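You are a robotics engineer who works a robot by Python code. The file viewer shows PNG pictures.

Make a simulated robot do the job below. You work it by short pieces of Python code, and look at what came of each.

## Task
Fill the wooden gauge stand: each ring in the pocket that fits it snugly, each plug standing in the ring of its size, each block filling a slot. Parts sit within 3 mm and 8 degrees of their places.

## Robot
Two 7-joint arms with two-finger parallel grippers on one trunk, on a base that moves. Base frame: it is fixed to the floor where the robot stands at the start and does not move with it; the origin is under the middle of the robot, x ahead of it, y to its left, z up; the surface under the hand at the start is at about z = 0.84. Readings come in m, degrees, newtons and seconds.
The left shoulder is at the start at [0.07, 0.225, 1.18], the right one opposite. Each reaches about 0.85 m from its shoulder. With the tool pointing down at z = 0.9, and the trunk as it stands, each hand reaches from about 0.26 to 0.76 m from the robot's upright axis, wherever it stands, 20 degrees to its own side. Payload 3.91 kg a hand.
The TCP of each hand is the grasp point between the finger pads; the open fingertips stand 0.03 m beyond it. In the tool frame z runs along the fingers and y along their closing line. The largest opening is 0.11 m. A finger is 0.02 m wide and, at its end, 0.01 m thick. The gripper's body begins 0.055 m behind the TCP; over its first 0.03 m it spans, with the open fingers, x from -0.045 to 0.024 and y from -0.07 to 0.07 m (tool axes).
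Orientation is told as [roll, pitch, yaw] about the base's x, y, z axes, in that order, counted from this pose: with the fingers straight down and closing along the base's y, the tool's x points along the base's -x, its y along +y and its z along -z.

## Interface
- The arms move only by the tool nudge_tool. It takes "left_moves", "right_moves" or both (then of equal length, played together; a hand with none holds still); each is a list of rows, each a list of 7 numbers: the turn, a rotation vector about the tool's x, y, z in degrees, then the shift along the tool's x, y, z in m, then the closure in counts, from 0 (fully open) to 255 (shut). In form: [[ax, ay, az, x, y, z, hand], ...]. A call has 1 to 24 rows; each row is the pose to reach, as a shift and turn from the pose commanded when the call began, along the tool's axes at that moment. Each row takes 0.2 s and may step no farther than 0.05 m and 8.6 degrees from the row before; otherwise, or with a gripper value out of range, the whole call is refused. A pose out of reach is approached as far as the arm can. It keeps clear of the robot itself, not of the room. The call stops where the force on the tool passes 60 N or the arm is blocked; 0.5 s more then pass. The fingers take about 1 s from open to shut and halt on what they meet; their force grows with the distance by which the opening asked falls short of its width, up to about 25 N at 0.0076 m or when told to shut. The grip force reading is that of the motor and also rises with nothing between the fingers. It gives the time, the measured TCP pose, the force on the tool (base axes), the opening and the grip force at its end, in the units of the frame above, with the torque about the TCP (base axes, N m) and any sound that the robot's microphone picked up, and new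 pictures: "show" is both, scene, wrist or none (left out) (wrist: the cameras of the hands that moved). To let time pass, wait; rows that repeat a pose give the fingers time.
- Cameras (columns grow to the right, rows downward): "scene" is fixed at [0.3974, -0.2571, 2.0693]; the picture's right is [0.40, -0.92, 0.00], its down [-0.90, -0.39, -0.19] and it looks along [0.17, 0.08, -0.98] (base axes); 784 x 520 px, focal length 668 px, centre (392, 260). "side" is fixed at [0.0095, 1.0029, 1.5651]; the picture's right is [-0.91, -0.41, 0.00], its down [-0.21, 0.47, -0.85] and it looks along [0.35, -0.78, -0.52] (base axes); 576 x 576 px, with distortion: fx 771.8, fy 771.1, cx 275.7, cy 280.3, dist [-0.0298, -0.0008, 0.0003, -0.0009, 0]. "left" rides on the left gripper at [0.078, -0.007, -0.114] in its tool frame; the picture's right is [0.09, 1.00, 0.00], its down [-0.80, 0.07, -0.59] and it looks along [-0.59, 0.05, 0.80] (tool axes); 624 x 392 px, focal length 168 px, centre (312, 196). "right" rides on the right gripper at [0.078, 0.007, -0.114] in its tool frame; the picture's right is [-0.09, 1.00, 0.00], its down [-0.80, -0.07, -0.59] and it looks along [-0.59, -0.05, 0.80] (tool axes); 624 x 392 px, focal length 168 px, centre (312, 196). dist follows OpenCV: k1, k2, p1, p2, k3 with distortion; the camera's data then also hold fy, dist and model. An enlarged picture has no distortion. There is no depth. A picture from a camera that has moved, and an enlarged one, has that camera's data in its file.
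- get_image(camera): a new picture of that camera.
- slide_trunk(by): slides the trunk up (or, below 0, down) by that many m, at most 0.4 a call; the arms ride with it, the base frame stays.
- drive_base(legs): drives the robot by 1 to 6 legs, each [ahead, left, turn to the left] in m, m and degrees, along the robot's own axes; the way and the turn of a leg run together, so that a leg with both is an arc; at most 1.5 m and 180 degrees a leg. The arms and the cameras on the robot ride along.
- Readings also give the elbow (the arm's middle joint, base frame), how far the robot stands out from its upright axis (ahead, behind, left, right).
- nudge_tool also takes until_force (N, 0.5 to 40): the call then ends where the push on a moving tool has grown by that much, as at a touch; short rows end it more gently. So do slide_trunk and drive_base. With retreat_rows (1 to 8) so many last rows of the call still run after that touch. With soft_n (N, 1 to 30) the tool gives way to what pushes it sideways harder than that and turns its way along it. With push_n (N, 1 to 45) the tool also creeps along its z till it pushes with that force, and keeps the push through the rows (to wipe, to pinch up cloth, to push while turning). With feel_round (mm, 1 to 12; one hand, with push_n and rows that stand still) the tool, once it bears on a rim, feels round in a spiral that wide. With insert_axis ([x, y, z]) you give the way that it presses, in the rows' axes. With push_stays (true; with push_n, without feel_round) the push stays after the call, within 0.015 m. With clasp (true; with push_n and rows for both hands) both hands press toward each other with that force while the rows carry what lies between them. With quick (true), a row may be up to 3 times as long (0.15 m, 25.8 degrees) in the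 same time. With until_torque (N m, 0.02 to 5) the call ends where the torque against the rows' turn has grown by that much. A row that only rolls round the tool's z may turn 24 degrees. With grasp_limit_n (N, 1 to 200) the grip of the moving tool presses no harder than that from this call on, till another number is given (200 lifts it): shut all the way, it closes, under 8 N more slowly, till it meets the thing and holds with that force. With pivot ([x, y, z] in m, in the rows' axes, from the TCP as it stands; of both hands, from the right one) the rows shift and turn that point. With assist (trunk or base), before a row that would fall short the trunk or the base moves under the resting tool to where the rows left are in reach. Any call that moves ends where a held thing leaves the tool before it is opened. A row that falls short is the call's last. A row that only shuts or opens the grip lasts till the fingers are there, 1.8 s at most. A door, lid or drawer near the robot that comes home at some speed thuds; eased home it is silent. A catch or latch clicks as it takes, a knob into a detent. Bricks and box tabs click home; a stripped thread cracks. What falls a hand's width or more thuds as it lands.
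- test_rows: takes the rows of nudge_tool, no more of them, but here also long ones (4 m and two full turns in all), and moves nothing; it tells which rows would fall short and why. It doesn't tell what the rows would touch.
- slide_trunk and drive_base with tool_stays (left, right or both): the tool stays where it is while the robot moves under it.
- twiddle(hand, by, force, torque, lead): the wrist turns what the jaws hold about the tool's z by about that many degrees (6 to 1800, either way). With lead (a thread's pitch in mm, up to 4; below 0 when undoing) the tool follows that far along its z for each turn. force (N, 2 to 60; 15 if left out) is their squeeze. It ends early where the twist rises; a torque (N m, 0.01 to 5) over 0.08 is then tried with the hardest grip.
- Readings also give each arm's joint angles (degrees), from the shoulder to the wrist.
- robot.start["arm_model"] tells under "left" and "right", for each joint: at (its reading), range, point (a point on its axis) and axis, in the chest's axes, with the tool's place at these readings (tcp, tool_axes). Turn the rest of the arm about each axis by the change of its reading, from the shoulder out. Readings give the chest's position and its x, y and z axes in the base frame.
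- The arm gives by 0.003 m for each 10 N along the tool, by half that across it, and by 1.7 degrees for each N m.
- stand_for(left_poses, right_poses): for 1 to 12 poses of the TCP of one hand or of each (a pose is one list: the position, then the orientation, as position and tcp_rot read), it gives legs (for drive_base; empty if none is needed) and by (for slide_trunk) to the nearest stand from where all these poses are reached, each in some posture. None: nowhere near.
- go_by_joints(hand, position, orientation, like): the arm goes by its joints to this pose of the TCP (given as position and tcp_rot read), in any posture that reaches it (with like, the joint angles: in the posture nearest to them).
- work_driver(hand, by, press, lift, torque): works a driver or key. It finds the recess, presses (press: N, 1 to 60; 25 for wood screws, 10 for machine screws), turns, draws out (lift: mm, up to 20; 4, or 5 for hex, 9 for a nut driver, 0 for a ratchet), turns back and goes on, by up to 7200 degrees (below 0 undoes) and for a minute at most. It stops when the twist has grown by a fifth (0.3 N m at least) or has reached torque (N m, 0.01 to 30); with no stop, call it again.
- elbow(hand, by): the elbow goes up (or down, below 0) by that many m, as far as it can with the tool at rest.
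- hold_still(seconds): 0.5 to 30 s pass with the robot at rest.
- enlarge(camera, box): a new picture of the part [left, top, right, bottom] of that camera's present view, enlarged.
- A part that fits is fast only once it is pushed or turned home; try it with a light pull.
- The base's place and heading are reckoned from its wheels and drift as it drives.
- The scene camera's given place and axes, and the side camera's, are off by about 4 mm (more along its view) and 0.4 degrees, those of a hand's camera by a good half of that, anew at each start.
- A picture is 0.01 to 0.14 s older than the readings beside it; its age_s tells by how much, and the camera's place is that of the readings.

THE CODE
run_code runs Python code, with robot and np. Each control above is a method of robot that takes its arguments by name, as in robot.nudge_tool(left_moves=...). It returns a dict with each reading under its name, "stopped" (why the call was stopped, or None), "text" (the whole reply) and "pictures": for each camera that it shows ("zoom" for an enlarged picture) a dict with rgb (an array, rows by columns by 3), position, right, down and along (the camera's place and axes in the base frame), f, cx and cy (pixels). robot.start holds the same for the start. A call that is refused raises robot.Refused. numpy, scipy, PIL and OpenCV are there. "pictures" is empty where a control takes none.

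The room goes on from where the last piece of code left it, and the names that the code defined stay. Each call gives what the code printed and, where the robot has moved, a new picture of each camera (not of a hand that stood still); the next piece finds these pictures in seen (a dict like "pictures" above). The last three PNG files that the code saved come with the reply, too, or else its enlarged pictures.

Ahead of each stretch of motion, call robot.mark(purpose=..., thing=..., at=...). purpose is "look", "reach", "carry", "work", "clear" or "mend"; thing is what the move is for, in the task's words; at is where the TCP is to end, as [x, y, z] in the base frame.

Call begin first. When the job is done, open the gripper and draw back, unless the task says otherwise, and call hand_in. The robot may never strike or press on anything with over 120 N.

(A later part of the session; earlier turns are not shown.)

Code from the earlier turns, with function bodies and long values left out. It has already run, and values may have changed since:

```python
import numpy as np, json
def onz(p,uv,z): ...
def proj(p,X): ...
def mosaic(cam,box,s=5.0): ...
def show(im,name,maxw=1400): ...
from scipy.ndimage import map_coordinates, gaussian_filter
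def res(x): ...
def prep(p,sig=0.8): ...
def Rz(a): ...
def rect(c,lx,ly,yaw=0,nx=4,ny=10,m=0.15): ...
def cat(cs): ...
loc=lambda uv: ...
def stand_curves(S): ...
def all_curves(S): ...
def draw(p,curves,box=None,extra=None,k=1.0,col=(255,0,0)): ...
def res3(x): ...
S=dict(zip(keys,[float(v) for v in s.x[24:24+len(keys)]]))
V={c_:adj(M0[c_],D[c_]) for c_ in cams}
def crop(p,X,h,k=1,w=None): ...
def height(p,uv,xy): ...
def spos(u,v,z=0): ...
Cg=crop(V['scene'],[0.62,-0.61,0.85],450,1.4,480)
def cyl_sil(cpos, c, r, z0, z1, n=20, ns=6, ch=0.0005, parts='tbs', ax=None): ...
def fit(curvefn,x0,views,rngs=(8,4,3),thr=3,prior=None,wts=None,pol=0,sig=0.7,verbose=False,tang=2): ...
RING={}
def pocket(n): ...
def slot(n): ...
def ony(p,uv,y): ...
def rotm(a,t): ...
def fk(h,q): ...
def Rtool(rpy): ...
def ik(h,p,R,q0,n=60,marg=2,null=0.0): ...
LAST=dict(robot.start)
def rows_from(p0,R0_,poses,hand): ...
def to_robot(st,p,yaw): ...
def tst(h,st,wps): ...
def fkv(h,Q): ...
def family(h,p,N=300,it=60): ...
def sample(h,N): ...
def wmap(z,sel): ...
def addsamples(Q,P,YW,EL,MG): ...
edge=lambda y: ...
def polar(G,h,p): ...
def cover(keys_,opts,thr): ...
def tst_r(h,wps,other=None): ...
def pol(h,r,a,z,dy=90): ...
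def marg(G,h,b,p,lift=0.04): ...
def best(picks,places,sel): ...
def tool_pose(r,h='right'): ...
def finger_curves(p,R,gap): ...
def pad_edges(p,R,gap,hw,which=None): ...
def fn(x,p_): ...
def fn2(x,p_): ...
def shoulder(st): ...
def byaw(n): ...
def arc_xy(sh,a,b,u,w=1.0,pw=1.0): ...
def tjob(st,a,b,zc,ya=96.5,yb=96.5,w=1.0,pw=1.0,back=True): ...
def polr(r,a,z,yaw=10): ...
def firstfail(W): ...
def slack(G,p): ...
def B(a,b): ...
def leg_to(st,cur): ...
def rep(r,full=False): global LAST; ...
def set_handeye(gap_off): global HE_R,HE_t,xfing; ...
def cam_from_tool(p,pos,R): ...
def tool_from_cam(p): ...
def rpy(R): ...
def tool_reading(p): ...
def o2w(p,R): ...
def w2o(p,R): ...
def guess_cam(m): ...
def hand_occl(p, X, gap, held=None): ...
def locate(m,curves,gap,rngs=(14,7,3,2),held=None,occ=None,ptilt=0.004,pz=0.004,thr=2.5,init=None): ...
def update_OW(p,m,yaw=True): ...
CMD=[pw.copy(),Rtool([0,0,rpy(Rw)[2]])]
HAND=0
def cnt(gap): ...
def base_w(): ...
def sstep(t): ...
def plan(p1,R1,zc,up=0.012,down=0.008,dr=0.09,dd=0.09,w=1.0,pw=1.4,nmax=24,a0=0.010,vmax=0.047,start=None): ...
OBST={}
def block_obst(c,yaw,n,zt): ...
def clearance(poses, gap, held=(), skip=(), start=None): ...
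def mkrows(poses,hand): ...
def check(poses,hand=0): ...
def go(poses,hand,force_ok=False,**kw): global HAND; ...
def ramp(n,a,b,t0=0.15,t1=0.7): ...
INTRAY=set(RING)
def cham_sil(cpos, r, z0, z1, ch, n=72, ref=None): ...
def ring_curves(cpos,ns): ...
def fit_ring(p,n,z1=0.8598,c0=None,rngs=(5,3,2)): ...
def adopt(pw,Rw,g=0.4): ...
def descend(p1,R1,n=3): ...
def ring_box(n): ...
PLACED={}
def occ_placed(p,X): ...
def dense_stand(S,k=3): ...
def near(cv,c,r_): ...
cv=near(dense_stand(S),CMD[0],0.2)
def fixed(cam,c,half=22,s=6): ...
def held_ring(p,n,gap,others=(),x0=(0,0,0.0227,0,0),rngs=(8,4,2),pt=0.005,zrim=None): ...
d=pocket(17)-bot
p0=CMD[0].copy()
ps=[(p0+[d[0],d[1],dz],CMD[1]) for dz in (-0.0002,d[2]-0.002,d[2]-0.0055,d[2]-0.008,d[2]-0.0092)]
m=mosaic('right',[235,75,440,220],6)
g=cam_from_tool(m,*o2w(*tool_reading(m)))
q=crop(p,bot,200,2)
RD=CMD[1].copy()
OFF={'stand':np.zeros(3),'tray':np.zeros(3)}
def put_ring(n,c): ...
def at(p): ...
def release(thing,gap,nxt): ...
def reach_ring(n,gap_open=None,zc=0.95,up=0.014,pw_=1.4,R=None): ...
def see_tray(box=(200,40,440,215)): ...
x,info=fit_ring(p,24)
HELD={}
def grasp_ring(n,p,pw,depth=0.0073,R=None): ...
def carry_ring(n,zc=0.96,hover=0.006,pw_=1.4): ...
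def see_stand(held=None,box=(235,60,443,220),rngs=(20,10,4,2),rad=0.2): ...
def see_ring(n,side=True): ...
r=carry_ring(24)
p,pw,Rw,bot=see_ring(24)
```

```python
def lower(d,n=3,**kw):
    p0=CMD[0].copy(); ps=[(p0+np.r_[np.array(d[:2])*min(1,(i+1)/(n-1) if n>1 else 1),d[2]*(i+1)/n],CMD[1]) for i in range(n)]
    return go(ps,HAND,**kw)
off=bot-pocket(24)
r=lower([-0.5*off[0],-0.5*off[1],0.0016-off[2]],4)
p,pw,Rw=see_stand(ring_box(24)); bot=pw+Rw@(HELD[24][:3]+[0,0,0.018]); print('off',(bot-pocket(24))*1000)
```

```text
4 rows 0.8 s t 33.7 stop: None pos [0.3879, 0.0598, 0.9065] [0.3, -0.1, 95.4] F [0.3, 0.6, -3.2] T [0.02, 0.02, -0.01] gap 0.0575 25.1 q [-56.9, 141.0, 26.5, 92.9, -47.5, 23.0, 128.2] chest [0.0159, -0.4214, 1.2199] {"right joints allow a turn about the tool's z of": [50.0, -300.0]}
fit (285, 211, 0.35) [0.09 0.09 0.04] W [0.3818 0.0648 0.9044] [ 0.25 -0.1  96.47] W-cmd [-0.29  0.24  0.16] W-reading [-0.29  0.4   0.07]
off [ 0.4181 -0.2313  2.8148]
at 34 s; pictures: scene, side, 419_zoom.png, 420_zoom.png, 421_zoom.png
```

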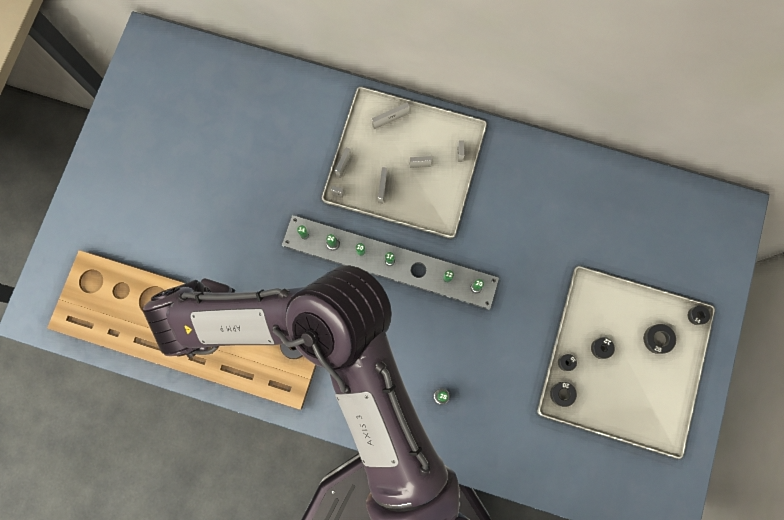

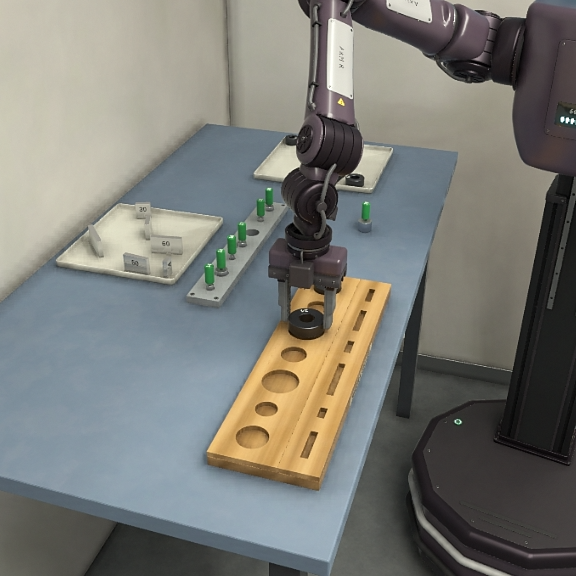

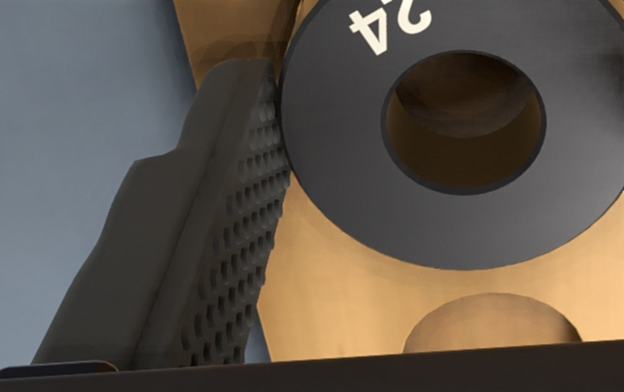

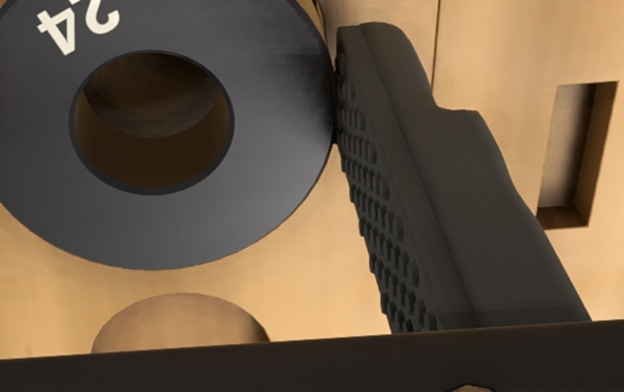

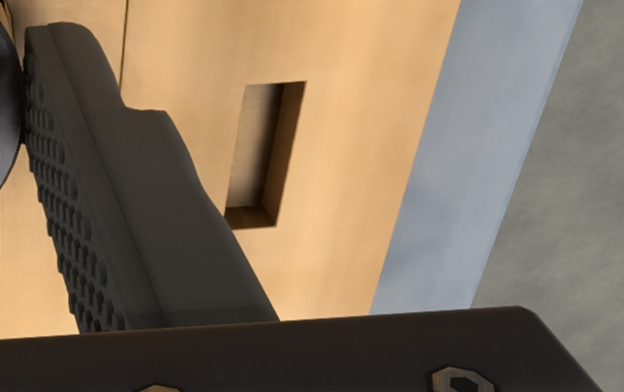

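```python
def insert(target_bottom,inhand,e,lead=2,step=0.004,force=5,extra=0.0012):
    # target_bottom: where the part's bottom centre is to end (world); inhand: that point in the tool frame; e: settled W-cmd
    end=np.array(target_bottom)-inhand-e; p0=CMD[0].copy(); dz=end[2]-p0[2]
    n=max(3,int(np.ceil(abs(dz)/step)))
    zs=[p0[2]+dz*f for f in ((np.arange(1,n+2)/(n+1))**1.35)]+[end[2]-extra]
    ps=[(np.r_[end[:2],z],CMD[1]) for z in zs]
    r=go(ps,HAND,until_force=force); return r
def after_insert(pw,e):
    # a stop by force leaves the command where the tool got
    CMD[0][2]=pw[2]-e[2]
e=np.array([-0.0001,0.0001,0])
ih=Rw@(HELD[24][:3]+[0,0,0.018])
r=insert(pocket(24)-[0,0,0.008],ih,e)
p,pw,Rw=see_stand(ring_box(24)); bot=pw+Rw@(HELD[24][:3]+[0,0,0.018]); print('off',(bot-pocket(24))*1000)
show(crop(p,bot,220,1.6)['rgb'],'a')
```

```text
5 rows 1.3 s t 35.0 stop: None pos [0.3871, 0.062, 0.8947] [0.2, -0.1, 95.4] F [-0.2, -0.1, -1.3] T [0.0, -0.04, -0.02] gap 0.0575 25.6 q [-58.7, 141.4, 26.7, 92.1, -46.5, 22.3, 128.5] chest [0.0157, -0.4217, 1.2199] {"right joints allow a turn about the tool's z of": [50.0, -300.0]}
fit (261, 195, 0.39) [0.08 0.09 0.04] W [0.3809 0.0654 0.8935] [ 0.17 -0.12 96.45] W-cmd [-0.56  0.46  1.11] W-reading [-0.11 -0.84 -0.8 ]
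off [-0.3996  0.3892 -8.0883]
at 35 s; pictures: scene, right, side, a.png
```

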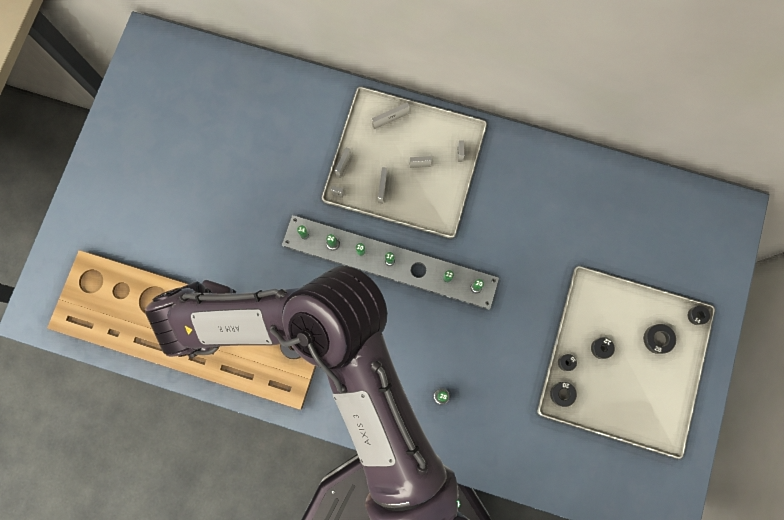

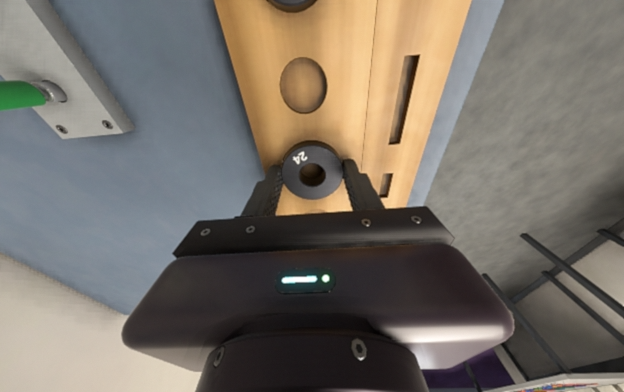

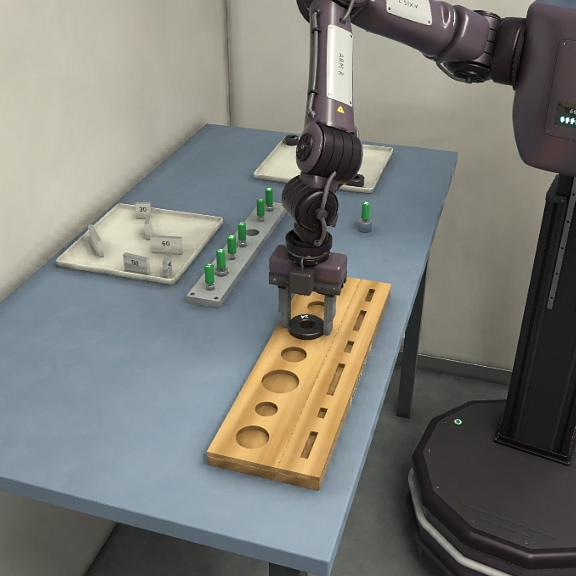

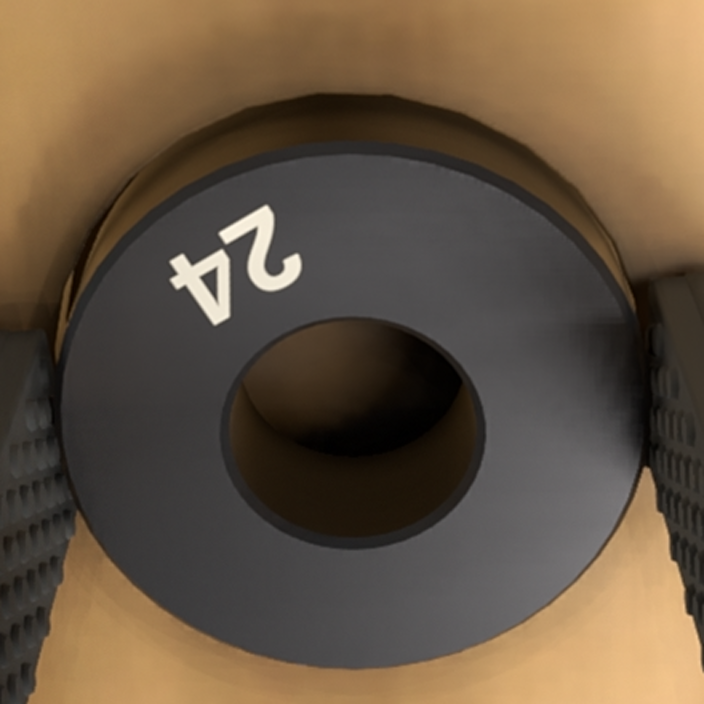

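```python
put_ring(24,bot); OFF['stand']=np.array([-0.0003,0.0002,0])
# tray rim: outer silhouette of far edges in the side view + scene view
cs_=[onz(Cg,uv,0.851) for uv in [(352,22),(1306,305),(82,1048)]]
print(cs_)
a,b,c_=cs_
# far (-y) rim: fit lateral position in the scene view and height in the side view, top outer edge
e1=(b-a)/np.linalg.norm(b-a); e2=(c_-a)/np.linalg.norm(c_-a)
def prof(p,X0,dirv,along,ts):
    g=prep(p); out=[]
    for t in ts:
        uv=proj(p,X0+dirv*t+along*np.linspace(-0.01,0.01,15)[:,None]); out.append(map_coordinates(g[0],[uv[:,1]-0.5,uv[:,0]-0.5],order=1).mean())
    return np.round(out).astype(int)
X0=b+e2*0.1; ts=np.arange(-0.008,0.0061,0.0005)
print((ts*1000).round(1)); print('scene across',prof(V['scene'],X0,e1,e2,ts)); print('side up',prof(V['side'],X0,np.array([0,0,1.]),e2,ts))
X1=a+e2*0.1; print('near rim scene across',prof(V['scene'],X1,-e1,e2,ts)); ts2=np.arange(-0.018,0.0061,0.0005); print((ts2*1000).round(1)); print('near rim side up',prof(V['side'],X1,np.array([0,0,1.]),e2,ts2))
q=crop(V['side'],a,50,8); show(draw(q,[(np.array([a+[0,0,dz] for dz in(0,-0.005,-0.01,-0.013)]),0)],[0,0,800,800]),'a')
```

```text
[array([ 0.7353, -0.4785,  0.851 ]), array([ 0.7648, -0.7314,  0.851 ]), array([ 0.4617, -0.5093,  0.851 ])]
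[-8.  -7.5 -7.  -6.5 -6.  -5.5 -5.  -4.5 -4.  -3.5 -3.  -2.5 -2.  -1.5 -1.  -0.5  0.   0.5  1.   1.5  2.   2.5  3.   3.5  4.   4.5  5.   5.5  6. ]
scene across [155 155 156 156 156 153 150 148 147 145 144 141 142 147 152 158 168 179 185 184 173 144  87  55  54  57  61  63  64]
side up [141 139 136 134 132 131 132 135 138 142 145 148 151 154 157 161 169 178 171 137 100  88  89  89  89  89  89  89  89]
near rim scene across [155 150 148 146 144 141 137 131 126 123 119 112 106 106 103 102 129 163 181 187 184 172 153 131 111  84  62  58  60]
[-18.  -17.5 -17.  -16.5 -16.  -15.5 -15.  -14.5 -14.  -13.5 -13.  -12.5 -12.  -11.5 -11.  -10.5 -10.   -9.5  -9.   -8.5  -8.   -7.5  -7.   -6.5  -6.   -5.5
  -5.   -4.5  -4.   -3.5  -3.   -2.5  -2.   -1.5  -1.   -0.5   0.    0.5   1.    1.5   2.    2.5   3.    3.5   4.    4.5   5.    5.5   6. ]
near rim side up [ 74  71  69  66  64  60  55  49  41  36  35  38  41  46  53  63  71  77  84  90  97 104 110 116 123 129 133 136 140 144 148 153 158 163 171 179 177 166 157
 157 158 157 157 156 155 154 152 150 148]
at 35 s; pictures: a.png
```

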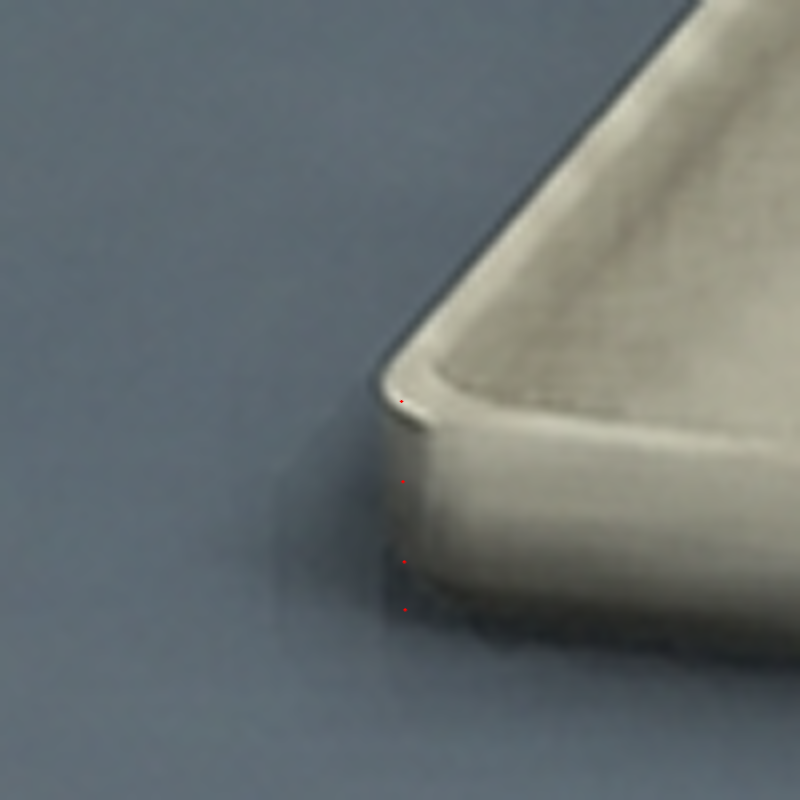

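```python
r=reach_ring(14,0.067)
p,pw,Rw=see_tray((240,90,500,215))
x,info=fit_ring(p,14); print(x,info,RING[14]['c'])
show(draw(p,[ring_curves(p['position'],INTRAY)],[0,0,1300,625]),'a')
```

```text
24 0.0634 [('r24', -8.3), ('r14', 9.8), ('p14', 22.0)]
Traceback (most recent call last):
  File "code45", line 2, in <module>
    r=reach_ring(14,0.067)
  File "code40", line 16, in reach_ring
    return go(ps,hs)
  File "code33", line 55, in go
    rows=mkrows(poses,hand); t=robot.test_rows(right_moves=rows)['text']
                               ~~~~~~~~~~~~~~~^^^^^^^^^^^^^^^^^^
Refused: the rows must be a list of 1 to 24 entries
at 35 s; pictures: none, as the robot has not moved
```

```python
def path_ok(ps):
    b=base_w(); sh=shoulder(b); ok=True
    P_=np.array([p for p,_ in ps]); d=P_[:,:2]-sh; r=np.linalg.norm(d,axis=1); az=b[2]-np.degrees(np.arctan2(d[:,1],d[:,0]))
    need=np.where((az>78)&(az<105),np.interp(P_[:,2],[0.92,0.96,1.0],[0.40,0.44,0.48]),0.32)
    need=np.minimum(need,max(r[0],r[-1])+0.01); need=np.where(az<=78,np.minimum(need,min(r[0],r[-1])-0.005),need)
    return (r>=need).all()
def autoplan(tgt,R,zc,nmax=24,**kw):
    last=None
    for w,pw_ in[(0.0,1),(0.3,1),(0.45,1),(0.6,1),(0.75,1),(0.9,1),(1,1),(1,1.4),(1,2),(1.15,1.4)]:
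        ps=plan(tgt,R,zc,w=w,pw=pw_,nmax=nmax,vmax=0.0485,**kw)
        if len(ps)>nmax or not path_ok(ps): continue
        last=check(ps)
        if 'every row' in last: print('w',w,pw_,'rows',len(ps),'a',round(plan.a,4),'L',round(plan.L,3)); return ps
    raise RuntimeError('no path: %s'%last)
def clear2(ps,gaps,held=(),skip=()):
    prev=CMD; worst={}
    for q_,g_ in zip(ps,gaps):
        for k,v in clearance([q_],g_,held,skip,start=prev): worst[k]=min(v,worst.get(k,1e9))
        prev=q_
    return sorted(worst.items(),key=lambda kv:kv[1])[:4]
def reach(tgt,R,thing,g0,g1,zc,up,down=0.004,dr=0.08,dd=0.12,minclear=2.5,dry=False):
    ps=autoplan(tgt,R,zc,23 if g0 else 24,up=up,down=down,dr=dr,dd=dd)
    if g0: h0=cnt(g0); hs=[h0]+ramp(len(ps),h0,cnt(g1),0.3,0.7); ps=[(CMD[0].copy(),CMD[1])]+ps
    else: hs=ramp(len(ps),HAND,cnt(g1),0.2,0.7)
    cl=clear2(ps,[0.11*(1-h/255) for h in hs]); print(cl); assert cl[0][1]>minclear
    if dry: return
    robot.mark(purpose='reach',thing=thing,at=at(tgt))
    return go(ps,hs)
def reach_ring(n,gap_open,zc=0.95,up=0.014,R=None,margin=0.010):
    return reach(np.r_[RING[n]['c'],0.8598+0.03+0.010]-OFF['tray'],RD if R is None else R,'ring %d'%n,gap_open,RING[n]['d']+margin,zc,up)
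r=reach_ring(14,0.067)
p,pw,Rw=see_tray((240,90,500,215))
x,info=fit_ring(p,14); print(x,info,RING[14]['c'])
show(draw(p,[ring_curves(p['position'],INTRAY)],[0,0,1300,625]),'a')
```

```text
w 0.45 1 rows 23 a 0.0126 L 0.939
[('r24', 2.5), ('r14', 9.8), ('p10', 22.0), ('p17', 22.0)]
Traceback (most recent call last):
  File "code46", line 32, in <module>
    r=reach_ring(14,0.067)
  File "code46", line 31, in reach_ring
    return reach(np.r_[RING[n]['c'],0.8598+0.03+0.010]-OFF['tray'],RD if R is None else R,'ring %d'%n,gap_open,RING[n]['d']+margin,zc,up)
  File "code46", line 26, in reach
    cl=clear2(ps,[0.11*(1-h/255) for h in hs]); print(cl); assert cl[0][1]>minclear
                                                                  ^^^^^^^^^^^^^^^^^
AssertionError
at 35 s; pictures: scene, side
```

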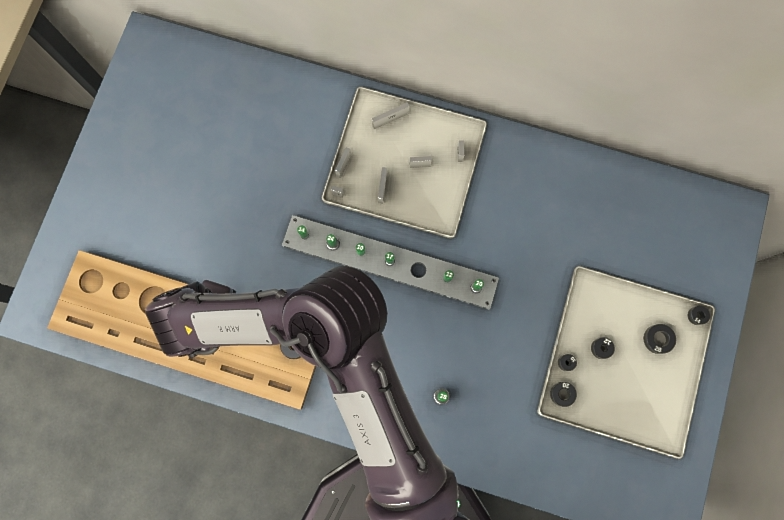

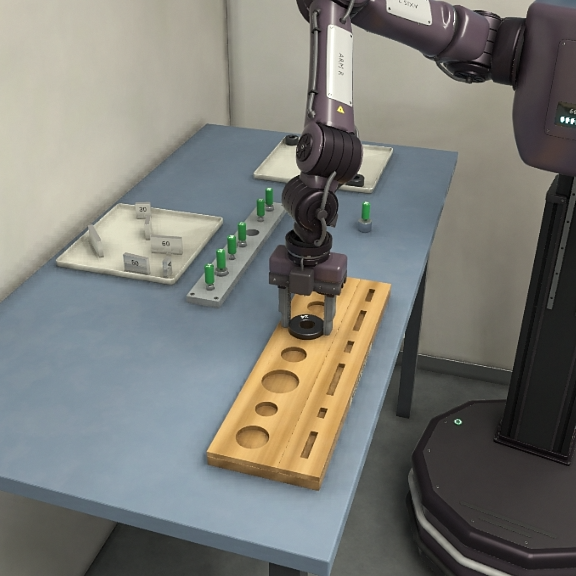

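```python
r=reach_ring(14,0.0685,up=0.016)
p,pw,Rw=see_tray((240,90,500,215))
x,info=fit_ring(p,14); print(x,info,RING[14]['c'])
show(draw(p,[ring_curves(p['position'],INTRAY)],[0,0,1300,625]),'a')
```

```text
w 0.45 1 rows 23 a 0.0126 L 0.94
[('r24', 3.4), ('r14', 9.8), ('p10', 22.0), ('p17', 22.0)]
24 rows 5.7 s t 40.7 stop: None pos [0.7327, -0.7232, 0.899] [0.3, -0.2, 95.5] F [-0.3, -0.9, 0.5] T [0.01, 0.0, 0.02] gap 0.0449 0.0 q [64.5, 126.5, -147.5, 50.0, -18.7, 53.9, 33.5] chest [0.0169, -0.426, 1.2208] {"right joints allow a turn about the tool's z of": [190.0, -200.0]}
fit (90, 89, 0.06) W [ 0.7419 -0.713   0.8977] [ 0.02 -0.19 96.69] W-cmd [ 2.22 -1.93 -2.13] W-reading [ 0.54 -0.61  0.  ]
[ 0.7397 -0.7111 -0.    ] [(98, 98, 0.06)] [ 0.7397 -0.7111]
at 41 s; pictures: scene, right, side, a.png
```

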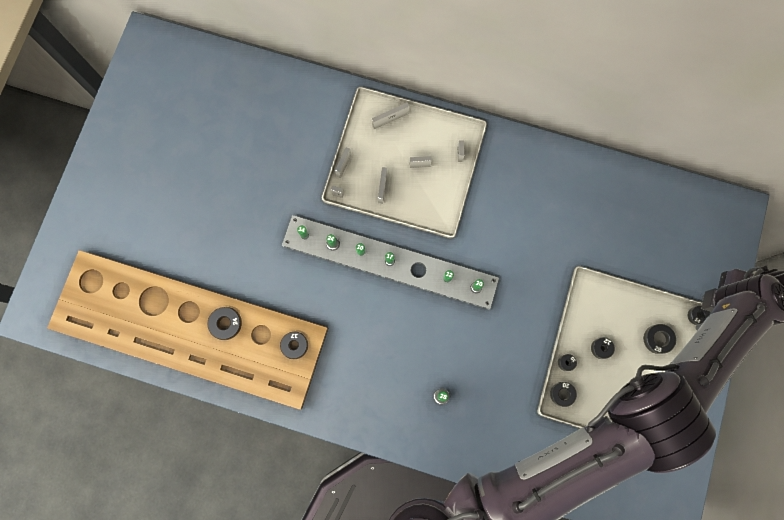

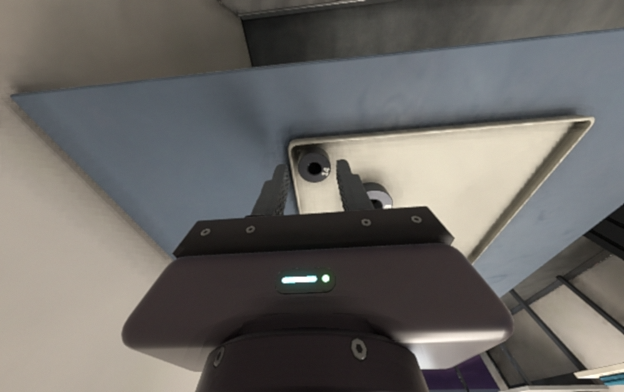

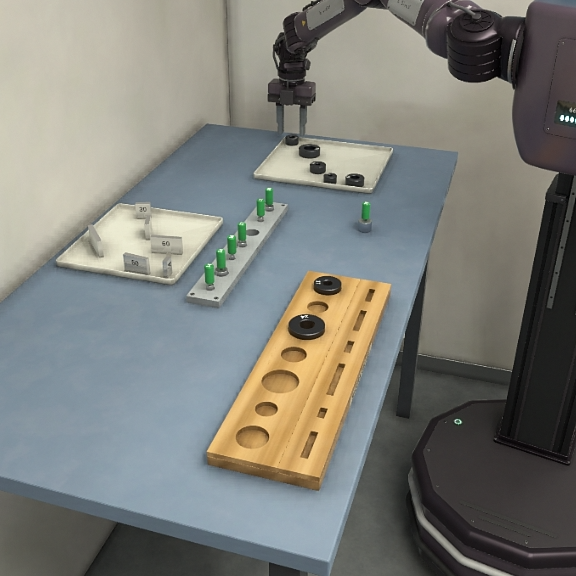

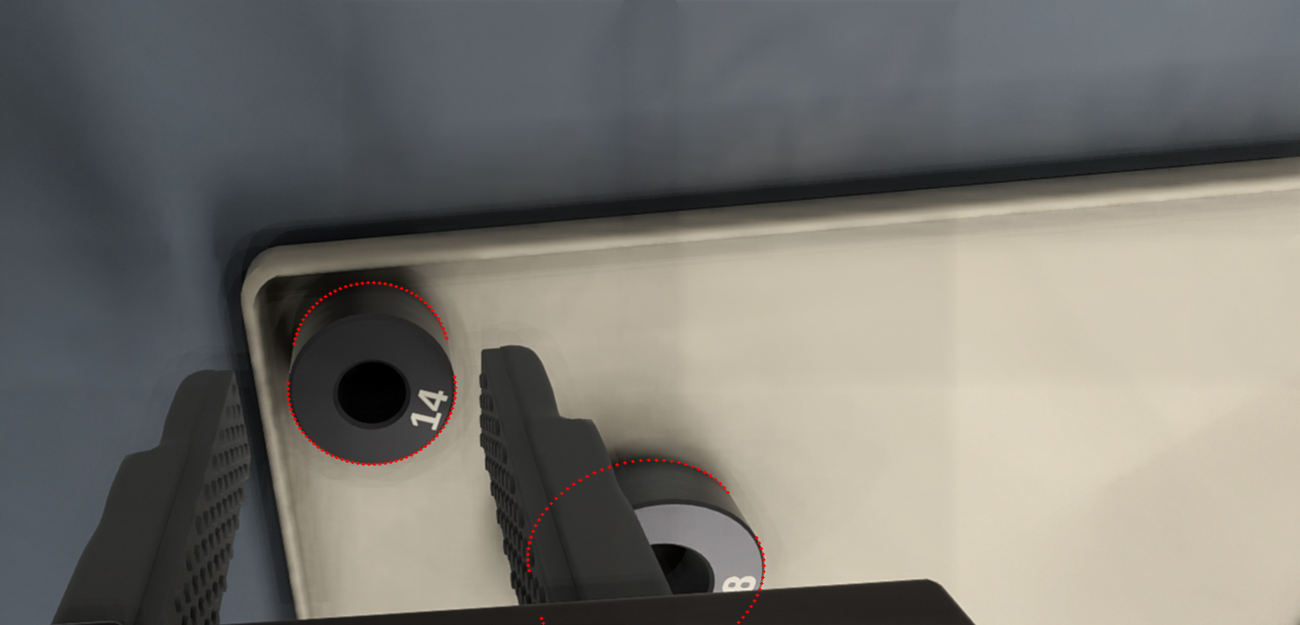

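```python
grasp_ring(14,p,pw,depth=0.0064)
p,pw,Rw=see_tray((240,90,500,215)) if False else (None,None,None)
m=mosaic('right',[262,125,366,190],6); show(m['rgb'],'a')
print(o2w(*tool_reading(m))[0]-CMD[0])
```

```text
ring [ 0.7397 -0.7111 -0.    ] [(98, 98, 0.06)] [('r14', 3.5), ('r28', 24.8), ('r12', 137.1)]
4 rows 2.1 s t 42.8 stop: None pos [0.7315, -0.7219, 0.885] [0.1, 0.0, 95.5] F [1.1, -0.4, -0.1] T [0.0, 0.02, -0.02] gap 0.033 25.0 q [68.9, 126.5, -147.2, 48.2, -25.1, 52.0, 28.1] chest [0.017, -0.426, 1.2208] {"right joints allow a turn about the tool's z of": [190.0, -200.0]}
in hand [-1.48 -0.06 23.75] [0.15 0.14] [(87, 80, 0.12)]
[ 0.0017 -0.002  -0.0023]
at 43 s; pictures: scene, right, side, a.png
```

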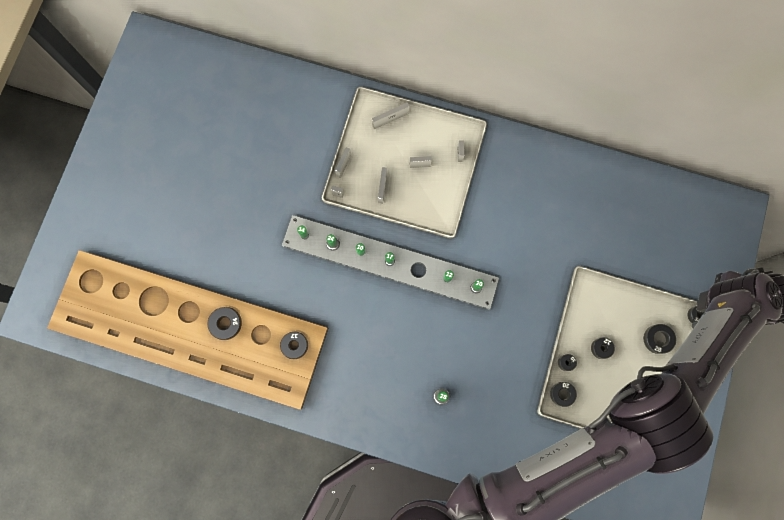

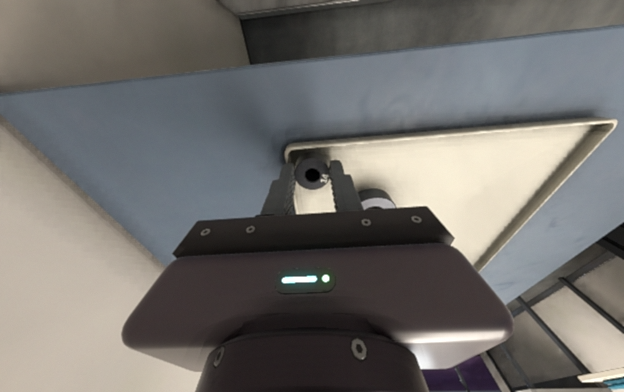

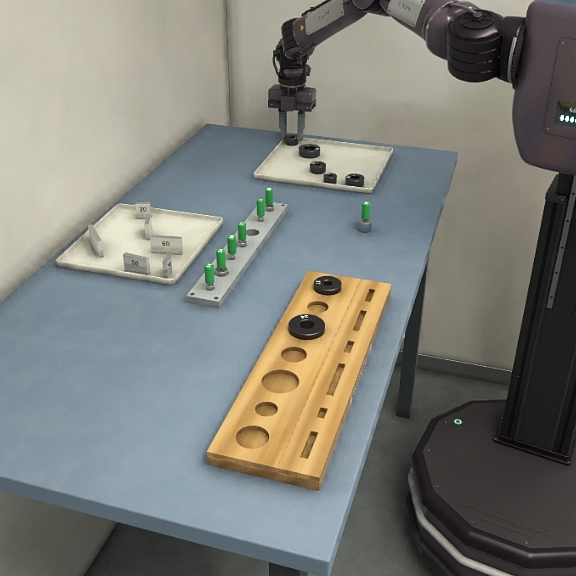

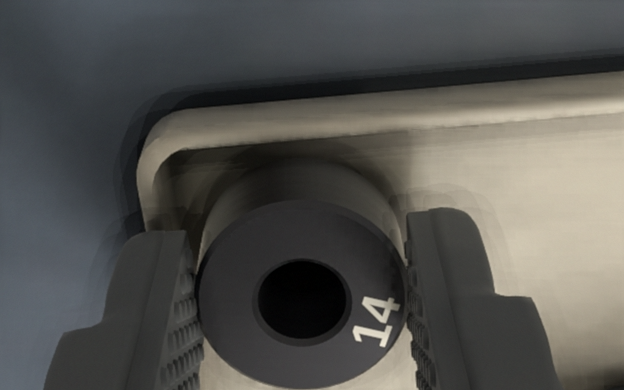

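```python
def carry_ring(n,zc=0.96,hover=0.006,up=0.022):
    x=HELD[n]; tgt=pocket(n)+[0,0,hover]-RD@(x[:3]+[0,0,0.018])-OFF['stand']
    ps=autoplan(tgt,RD,zc,up=up,down=0.006,dr=0.07,dd=0.11,a0=0.0075); cl=clearance(ps,RING[n]['d'],[(0,0,RING[n]['d']/2,x[2]+0.018)]); print(cl); assert cl[0][1]>6
    robot.mark(purpose='carry',thing='ring %d'%n,at=at(tgt-[0,0,hover+0.008]))
    return go(ps,255)
r=carry_ring(14)
p,pw,Rw,bot=see_ring(14)
```

```text
w 0.6 1 rows 24 a 0.0094 L 0.907
[('r17', 17.5), ('p17', 20.2), ('p12', 20.2)]
24 rows 5.9 s t 48.7 stop: None pos [0.3941, -0.0087, 0.9116] [0.0, -0.1, 95.5] F [-0.1, -0.5, -1.0] T [0.02, -0.03, 0.05] gap 0.0329 24.9 q [-49.7, 127.7, 26.3, 107.4, -54.9, 13.8, 125.7] chest [0.0166, -0.4231, 1.2214] {"right joints allow a turn about the tool's z of": [50.0, -310.0]}
fit (237, 184, 0.15) [0.15 0.11 0.04] W [ 0.3882 -0.0046  0.9112] [-0.07 -0.08 96.62] W-cmd [-1.06 -0.88  1.64] W-reading [-0.77 -0.57  0.39]
in hand [-1.44 -0.1  23.58] [-0.06  0.43] [(108, 108, 0.22), (56, 53, 0.2)] off [-0.67 -1.18  7.81]
at 49 s; pictures: scene, right, side, a.png
```

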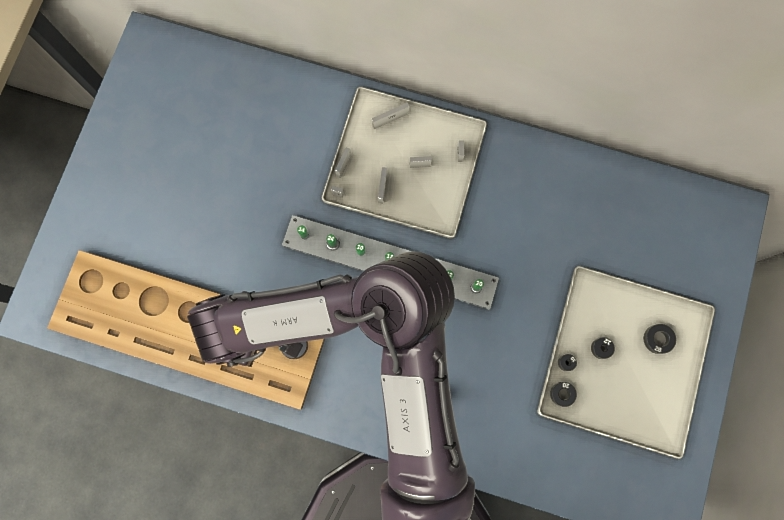

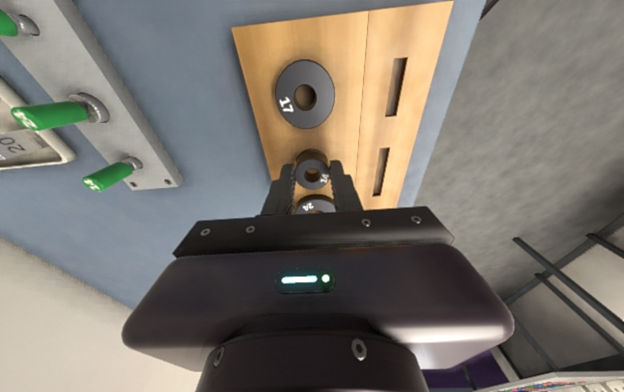

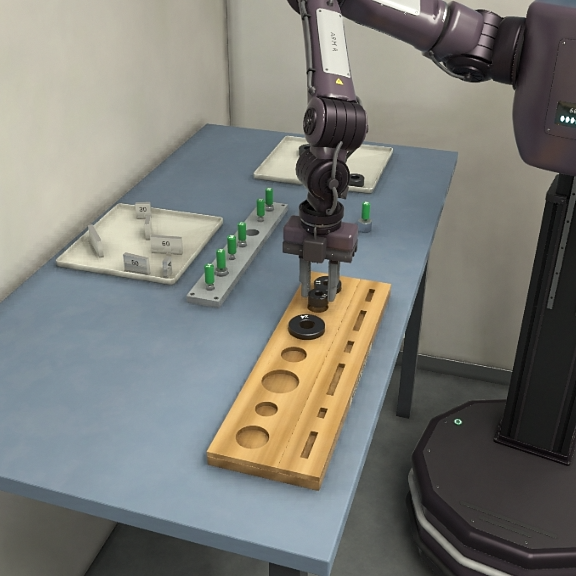

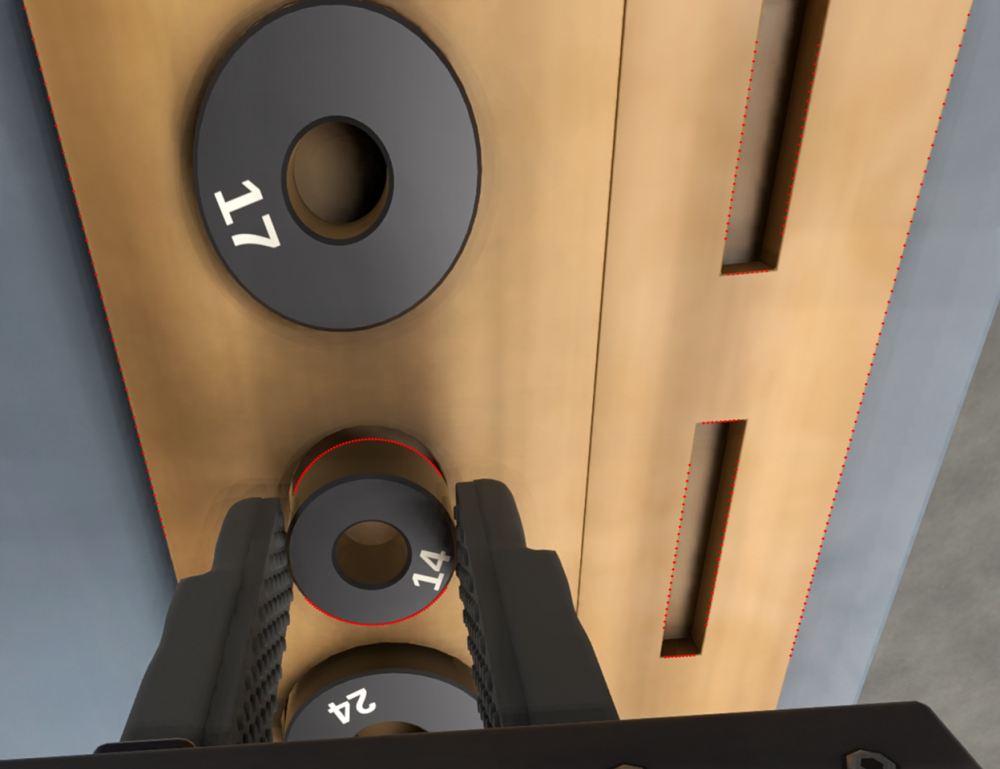

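```python
def seat(target_top,depth,ih_tool,pw,Rw,seefn,gap1=0.002,force=5,g1=0.55):
    # target_top: centre of the hole's mouth; ih_tool: the part's bottom centre in the tool frame
    e0=pw-CMD[0]; ep=g1*e0+(1-g1)*OFF['stand']; ep[2]=min(e0[2],ep[2])
    end=np.array(target_top)+[0,0,gap1]-Rw@ih_tool-ep
    lower(end-CMD[0],4)
    p,pw,Rw=seefn(); e1=pw-CMD[0]; bot=pw+Rw@ih_tool; print('at rim off',((bot-target_top)*1000).round(2))
    e=e1.copy(); e[:2]+=0.15*(e1-e0)[:2]
    assert np.linalg.norm((bot-target_top)[:2])<0.002 and bot[2]-target_top[2]>0
    r=insert(np.array(target_top)-[0,0,depth],Rw@ih_tool,e,force=force)
    p,pw,Rw=seefn(); bot=pw+Rw@ih_tool; print('seated off',((bot-target_top)*1000).round(2))
    if r['stopped']: CMD[0][2]=pw[2]-e[2]
    OFF['stand']=e.copy()
    return p,pw,Rw,bot
def seat_ring(n,pw,Rw):
    p,pw,Rw,bot=seat(pocket(n),0.008,HELD[n][:3]+[0,0,0.018],pw,Rw,lambda:see_stand(ring_box(n),rngs=(12,6,3,2)))
    show(crop(p,bot,220,1.6)['rgb'],'a')
    if bot[2]-S['z']<-0.007: put_ring(n,bot)
    else: raise RuntimeError('not seated')
    return p,pw,Rw,bot
p,pw,Rw,bot=seat_ring(14,pw,Rw)
```

```text
4 rows 1.1 s t 49.8 stop: None pos [0.3947, -0.007, 0.9064] [0.0, 0.0, 95.5] F [0.5, 0.5, -0.7] T [-0.02, 0.01, -0.03] gap 0.0329 25.3 q [-50.9, 128.1, 26.3, 106.6, -54.1, 13.6, 125.5] chest [0.0166, -0.423, 1.2214] {"right joints allow a turn about the tool's z of": [50.0, -310.0]}
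fit (218, 172, 0.19) [0.14 0.12 0.04] W [ 0.3897 -0.0032  0.9049] [-0.14  0.02 96.56] W-cmd [ 0.14 -0.02  0.41] W-reading [ 0.22 -0.66  0.34]
at rim off [0.93 0.3  1.5 ]
5 rows 1.3 s t 51.1 stop: None pos [0.3943, -0.0073, 0.896] [0.0, -0.1, 95.4] F [0.2, -0.9, 2.5] T [-0.03, -0.02, -0.03] gap 0.0329 24.8 q [-52.7, 128.5, 26.4, 106.1, -52.8, 12.7, 125.8] chest [0.0163, -0.4236, 1.2215] {"right joints allow a turn about the tool's z of": [50.0, -310.0]}
fit (200, 157, 0.22) [0.12 0.12 0.04] W [ 0.3888 -0.0033  0.8952] [-0.19 -0.04 96.54] W-cmd [0.34 0.26 1.48] W-reading [-1.49 -0.13 -0.33]
seated off [ 0.05  0.19 -8.12]
at 51 s; pictures: scene, right, side, a.png
```

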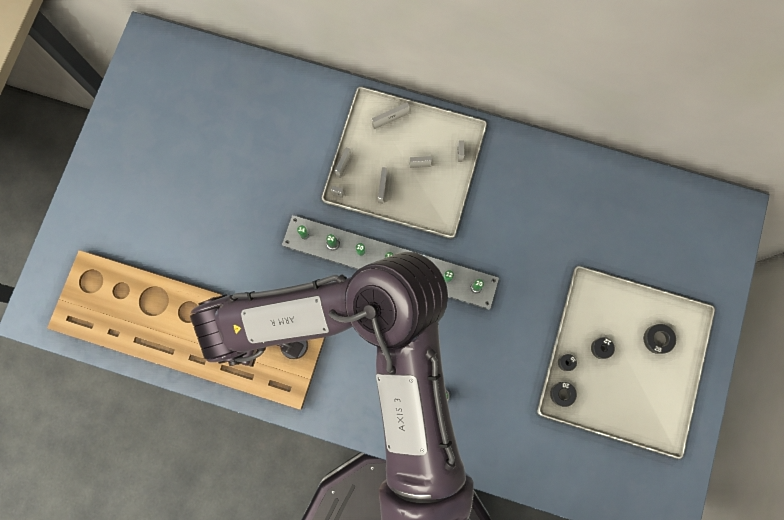

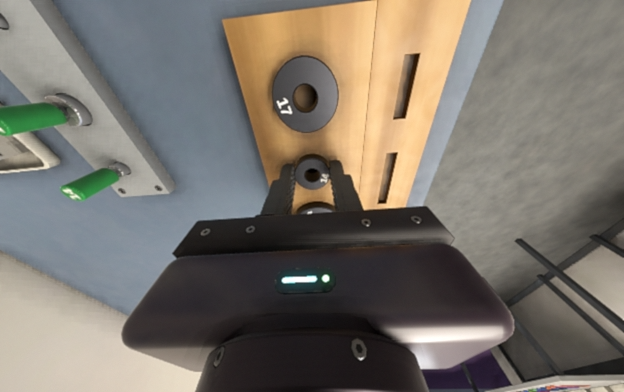

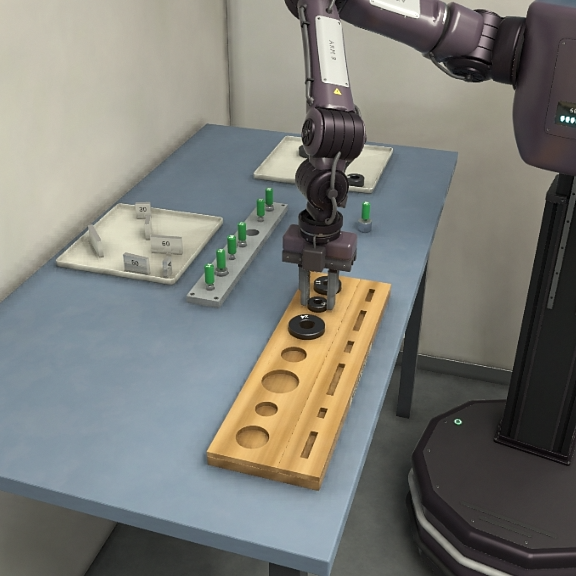

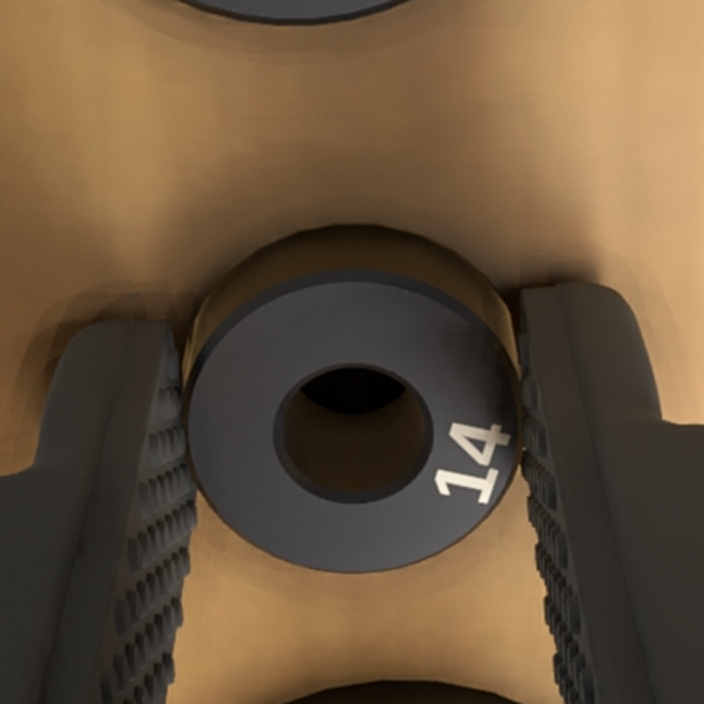

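```python
OFF['tray']=np.array([0.001,-0.0013,-0.0019])
r=reach_ring(28,0.044,up=0.016)
p,pw,Rw=see_tray((240,90,480,215))
def grasp_ring(n,p,pw,depth=0.0071,R=None,g=0.45):
    x,info=fit_ring(p,n); e=g*(pw-CMD[0])+(1-g)*OFF['tray']
    tgt=np.r_[x[:2],0.8598+x[2]+0.03-depth]-e
    ps=descend(tgt,CMD[1] if R is None else R); print('ring',x,info,clearance(ps,LAST['right_finger_gap']))
    assert np.linalg.norm(x[:2]-pw[:2])<0.005
    robot.mark(purpose='reach',thing='ring %d'%n,at=at(tgt))
    r=go(ps+[ps[-1]],[HAND]*3+[255]); INTRAY.discard(n); OBST.pop('r%d'%n,None)
    gap=r['right_finger_gap']; assert abs(gap-(RING[n]['d']-0.001))<0.002 and r['right_grasp_force']>15
    m=mosaic('right',[262,130,366,200],6); g_=cam_from_tool(m,*CMD)
    x,info,bot,axn=held_ring(g_,n,gap); print('in hand',(x[:3]*1000).round(2),np.degrees(x[3:]).round(2),info); HELD[n]=x
    show(draw(g_,[held_ring.curve],[0,0,624,420]),'a')
    assert x[2]<0.0245
grasp_ring(28,p,pw)
```

```text
w 0.9 1 rows 23 a 0.01 L 0.855
[('r14', 3.6), ('r28', 11.7), ('p10', 22.0), ('p17', 22.0)]
24 rows 5.8 s t 56.9 stop: None pos [0.6628, -0.6684, 0.9045] [0.0, 0.1, 95.4] F [-0.9, 0.0, 0.7] T [0.01, 0.0, -0.01] gap 0.0634 0.0 q [47.8, 138.2, -132.1, 81.5, -18.5, 38.1, 36.9] chest [0.0172, -0.4249, 1.2197] {"right joints allow a turn about the tool's z of": [160.0, -240.0]}
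fit (87, 86, 0.09) W [ 0.6713 -0.6604  0.9021] [-0.15  0.15 96.66] W-cmd [ 1.37 -1.19  0.44] W-reading [ 0.88 -0.89 -0.13]
ring [ 0.671  -0.6605  0.    ] [(114, 114, 0.09)] [('r28', 3.4), ('r12', 60.7), ('r10', 126.7)]
4 rows 2.2 s t 59.1 stop: None pos [0.6625, -0.6686, 0.8857] [-0.1, 0.2, 95.4] F [-0.8, -0.5, -1.0] T [-0.05, 0.06, -0.02] gap 0.0527 25.1 q [50.6, 136.8, -134.2, 80.6, -18.1, 36.3, 36.9] chest [0.0172, -0.4252, 1.2197] {"right joints allow a turn about the tool's z of": [160.0, -230.0]}
in hand [ 0.93 -0.07 23.33] [-0.04  0.09] [(118, 117, 0.11)]
at 59 s; pictures: scene, right, side, a.png
```

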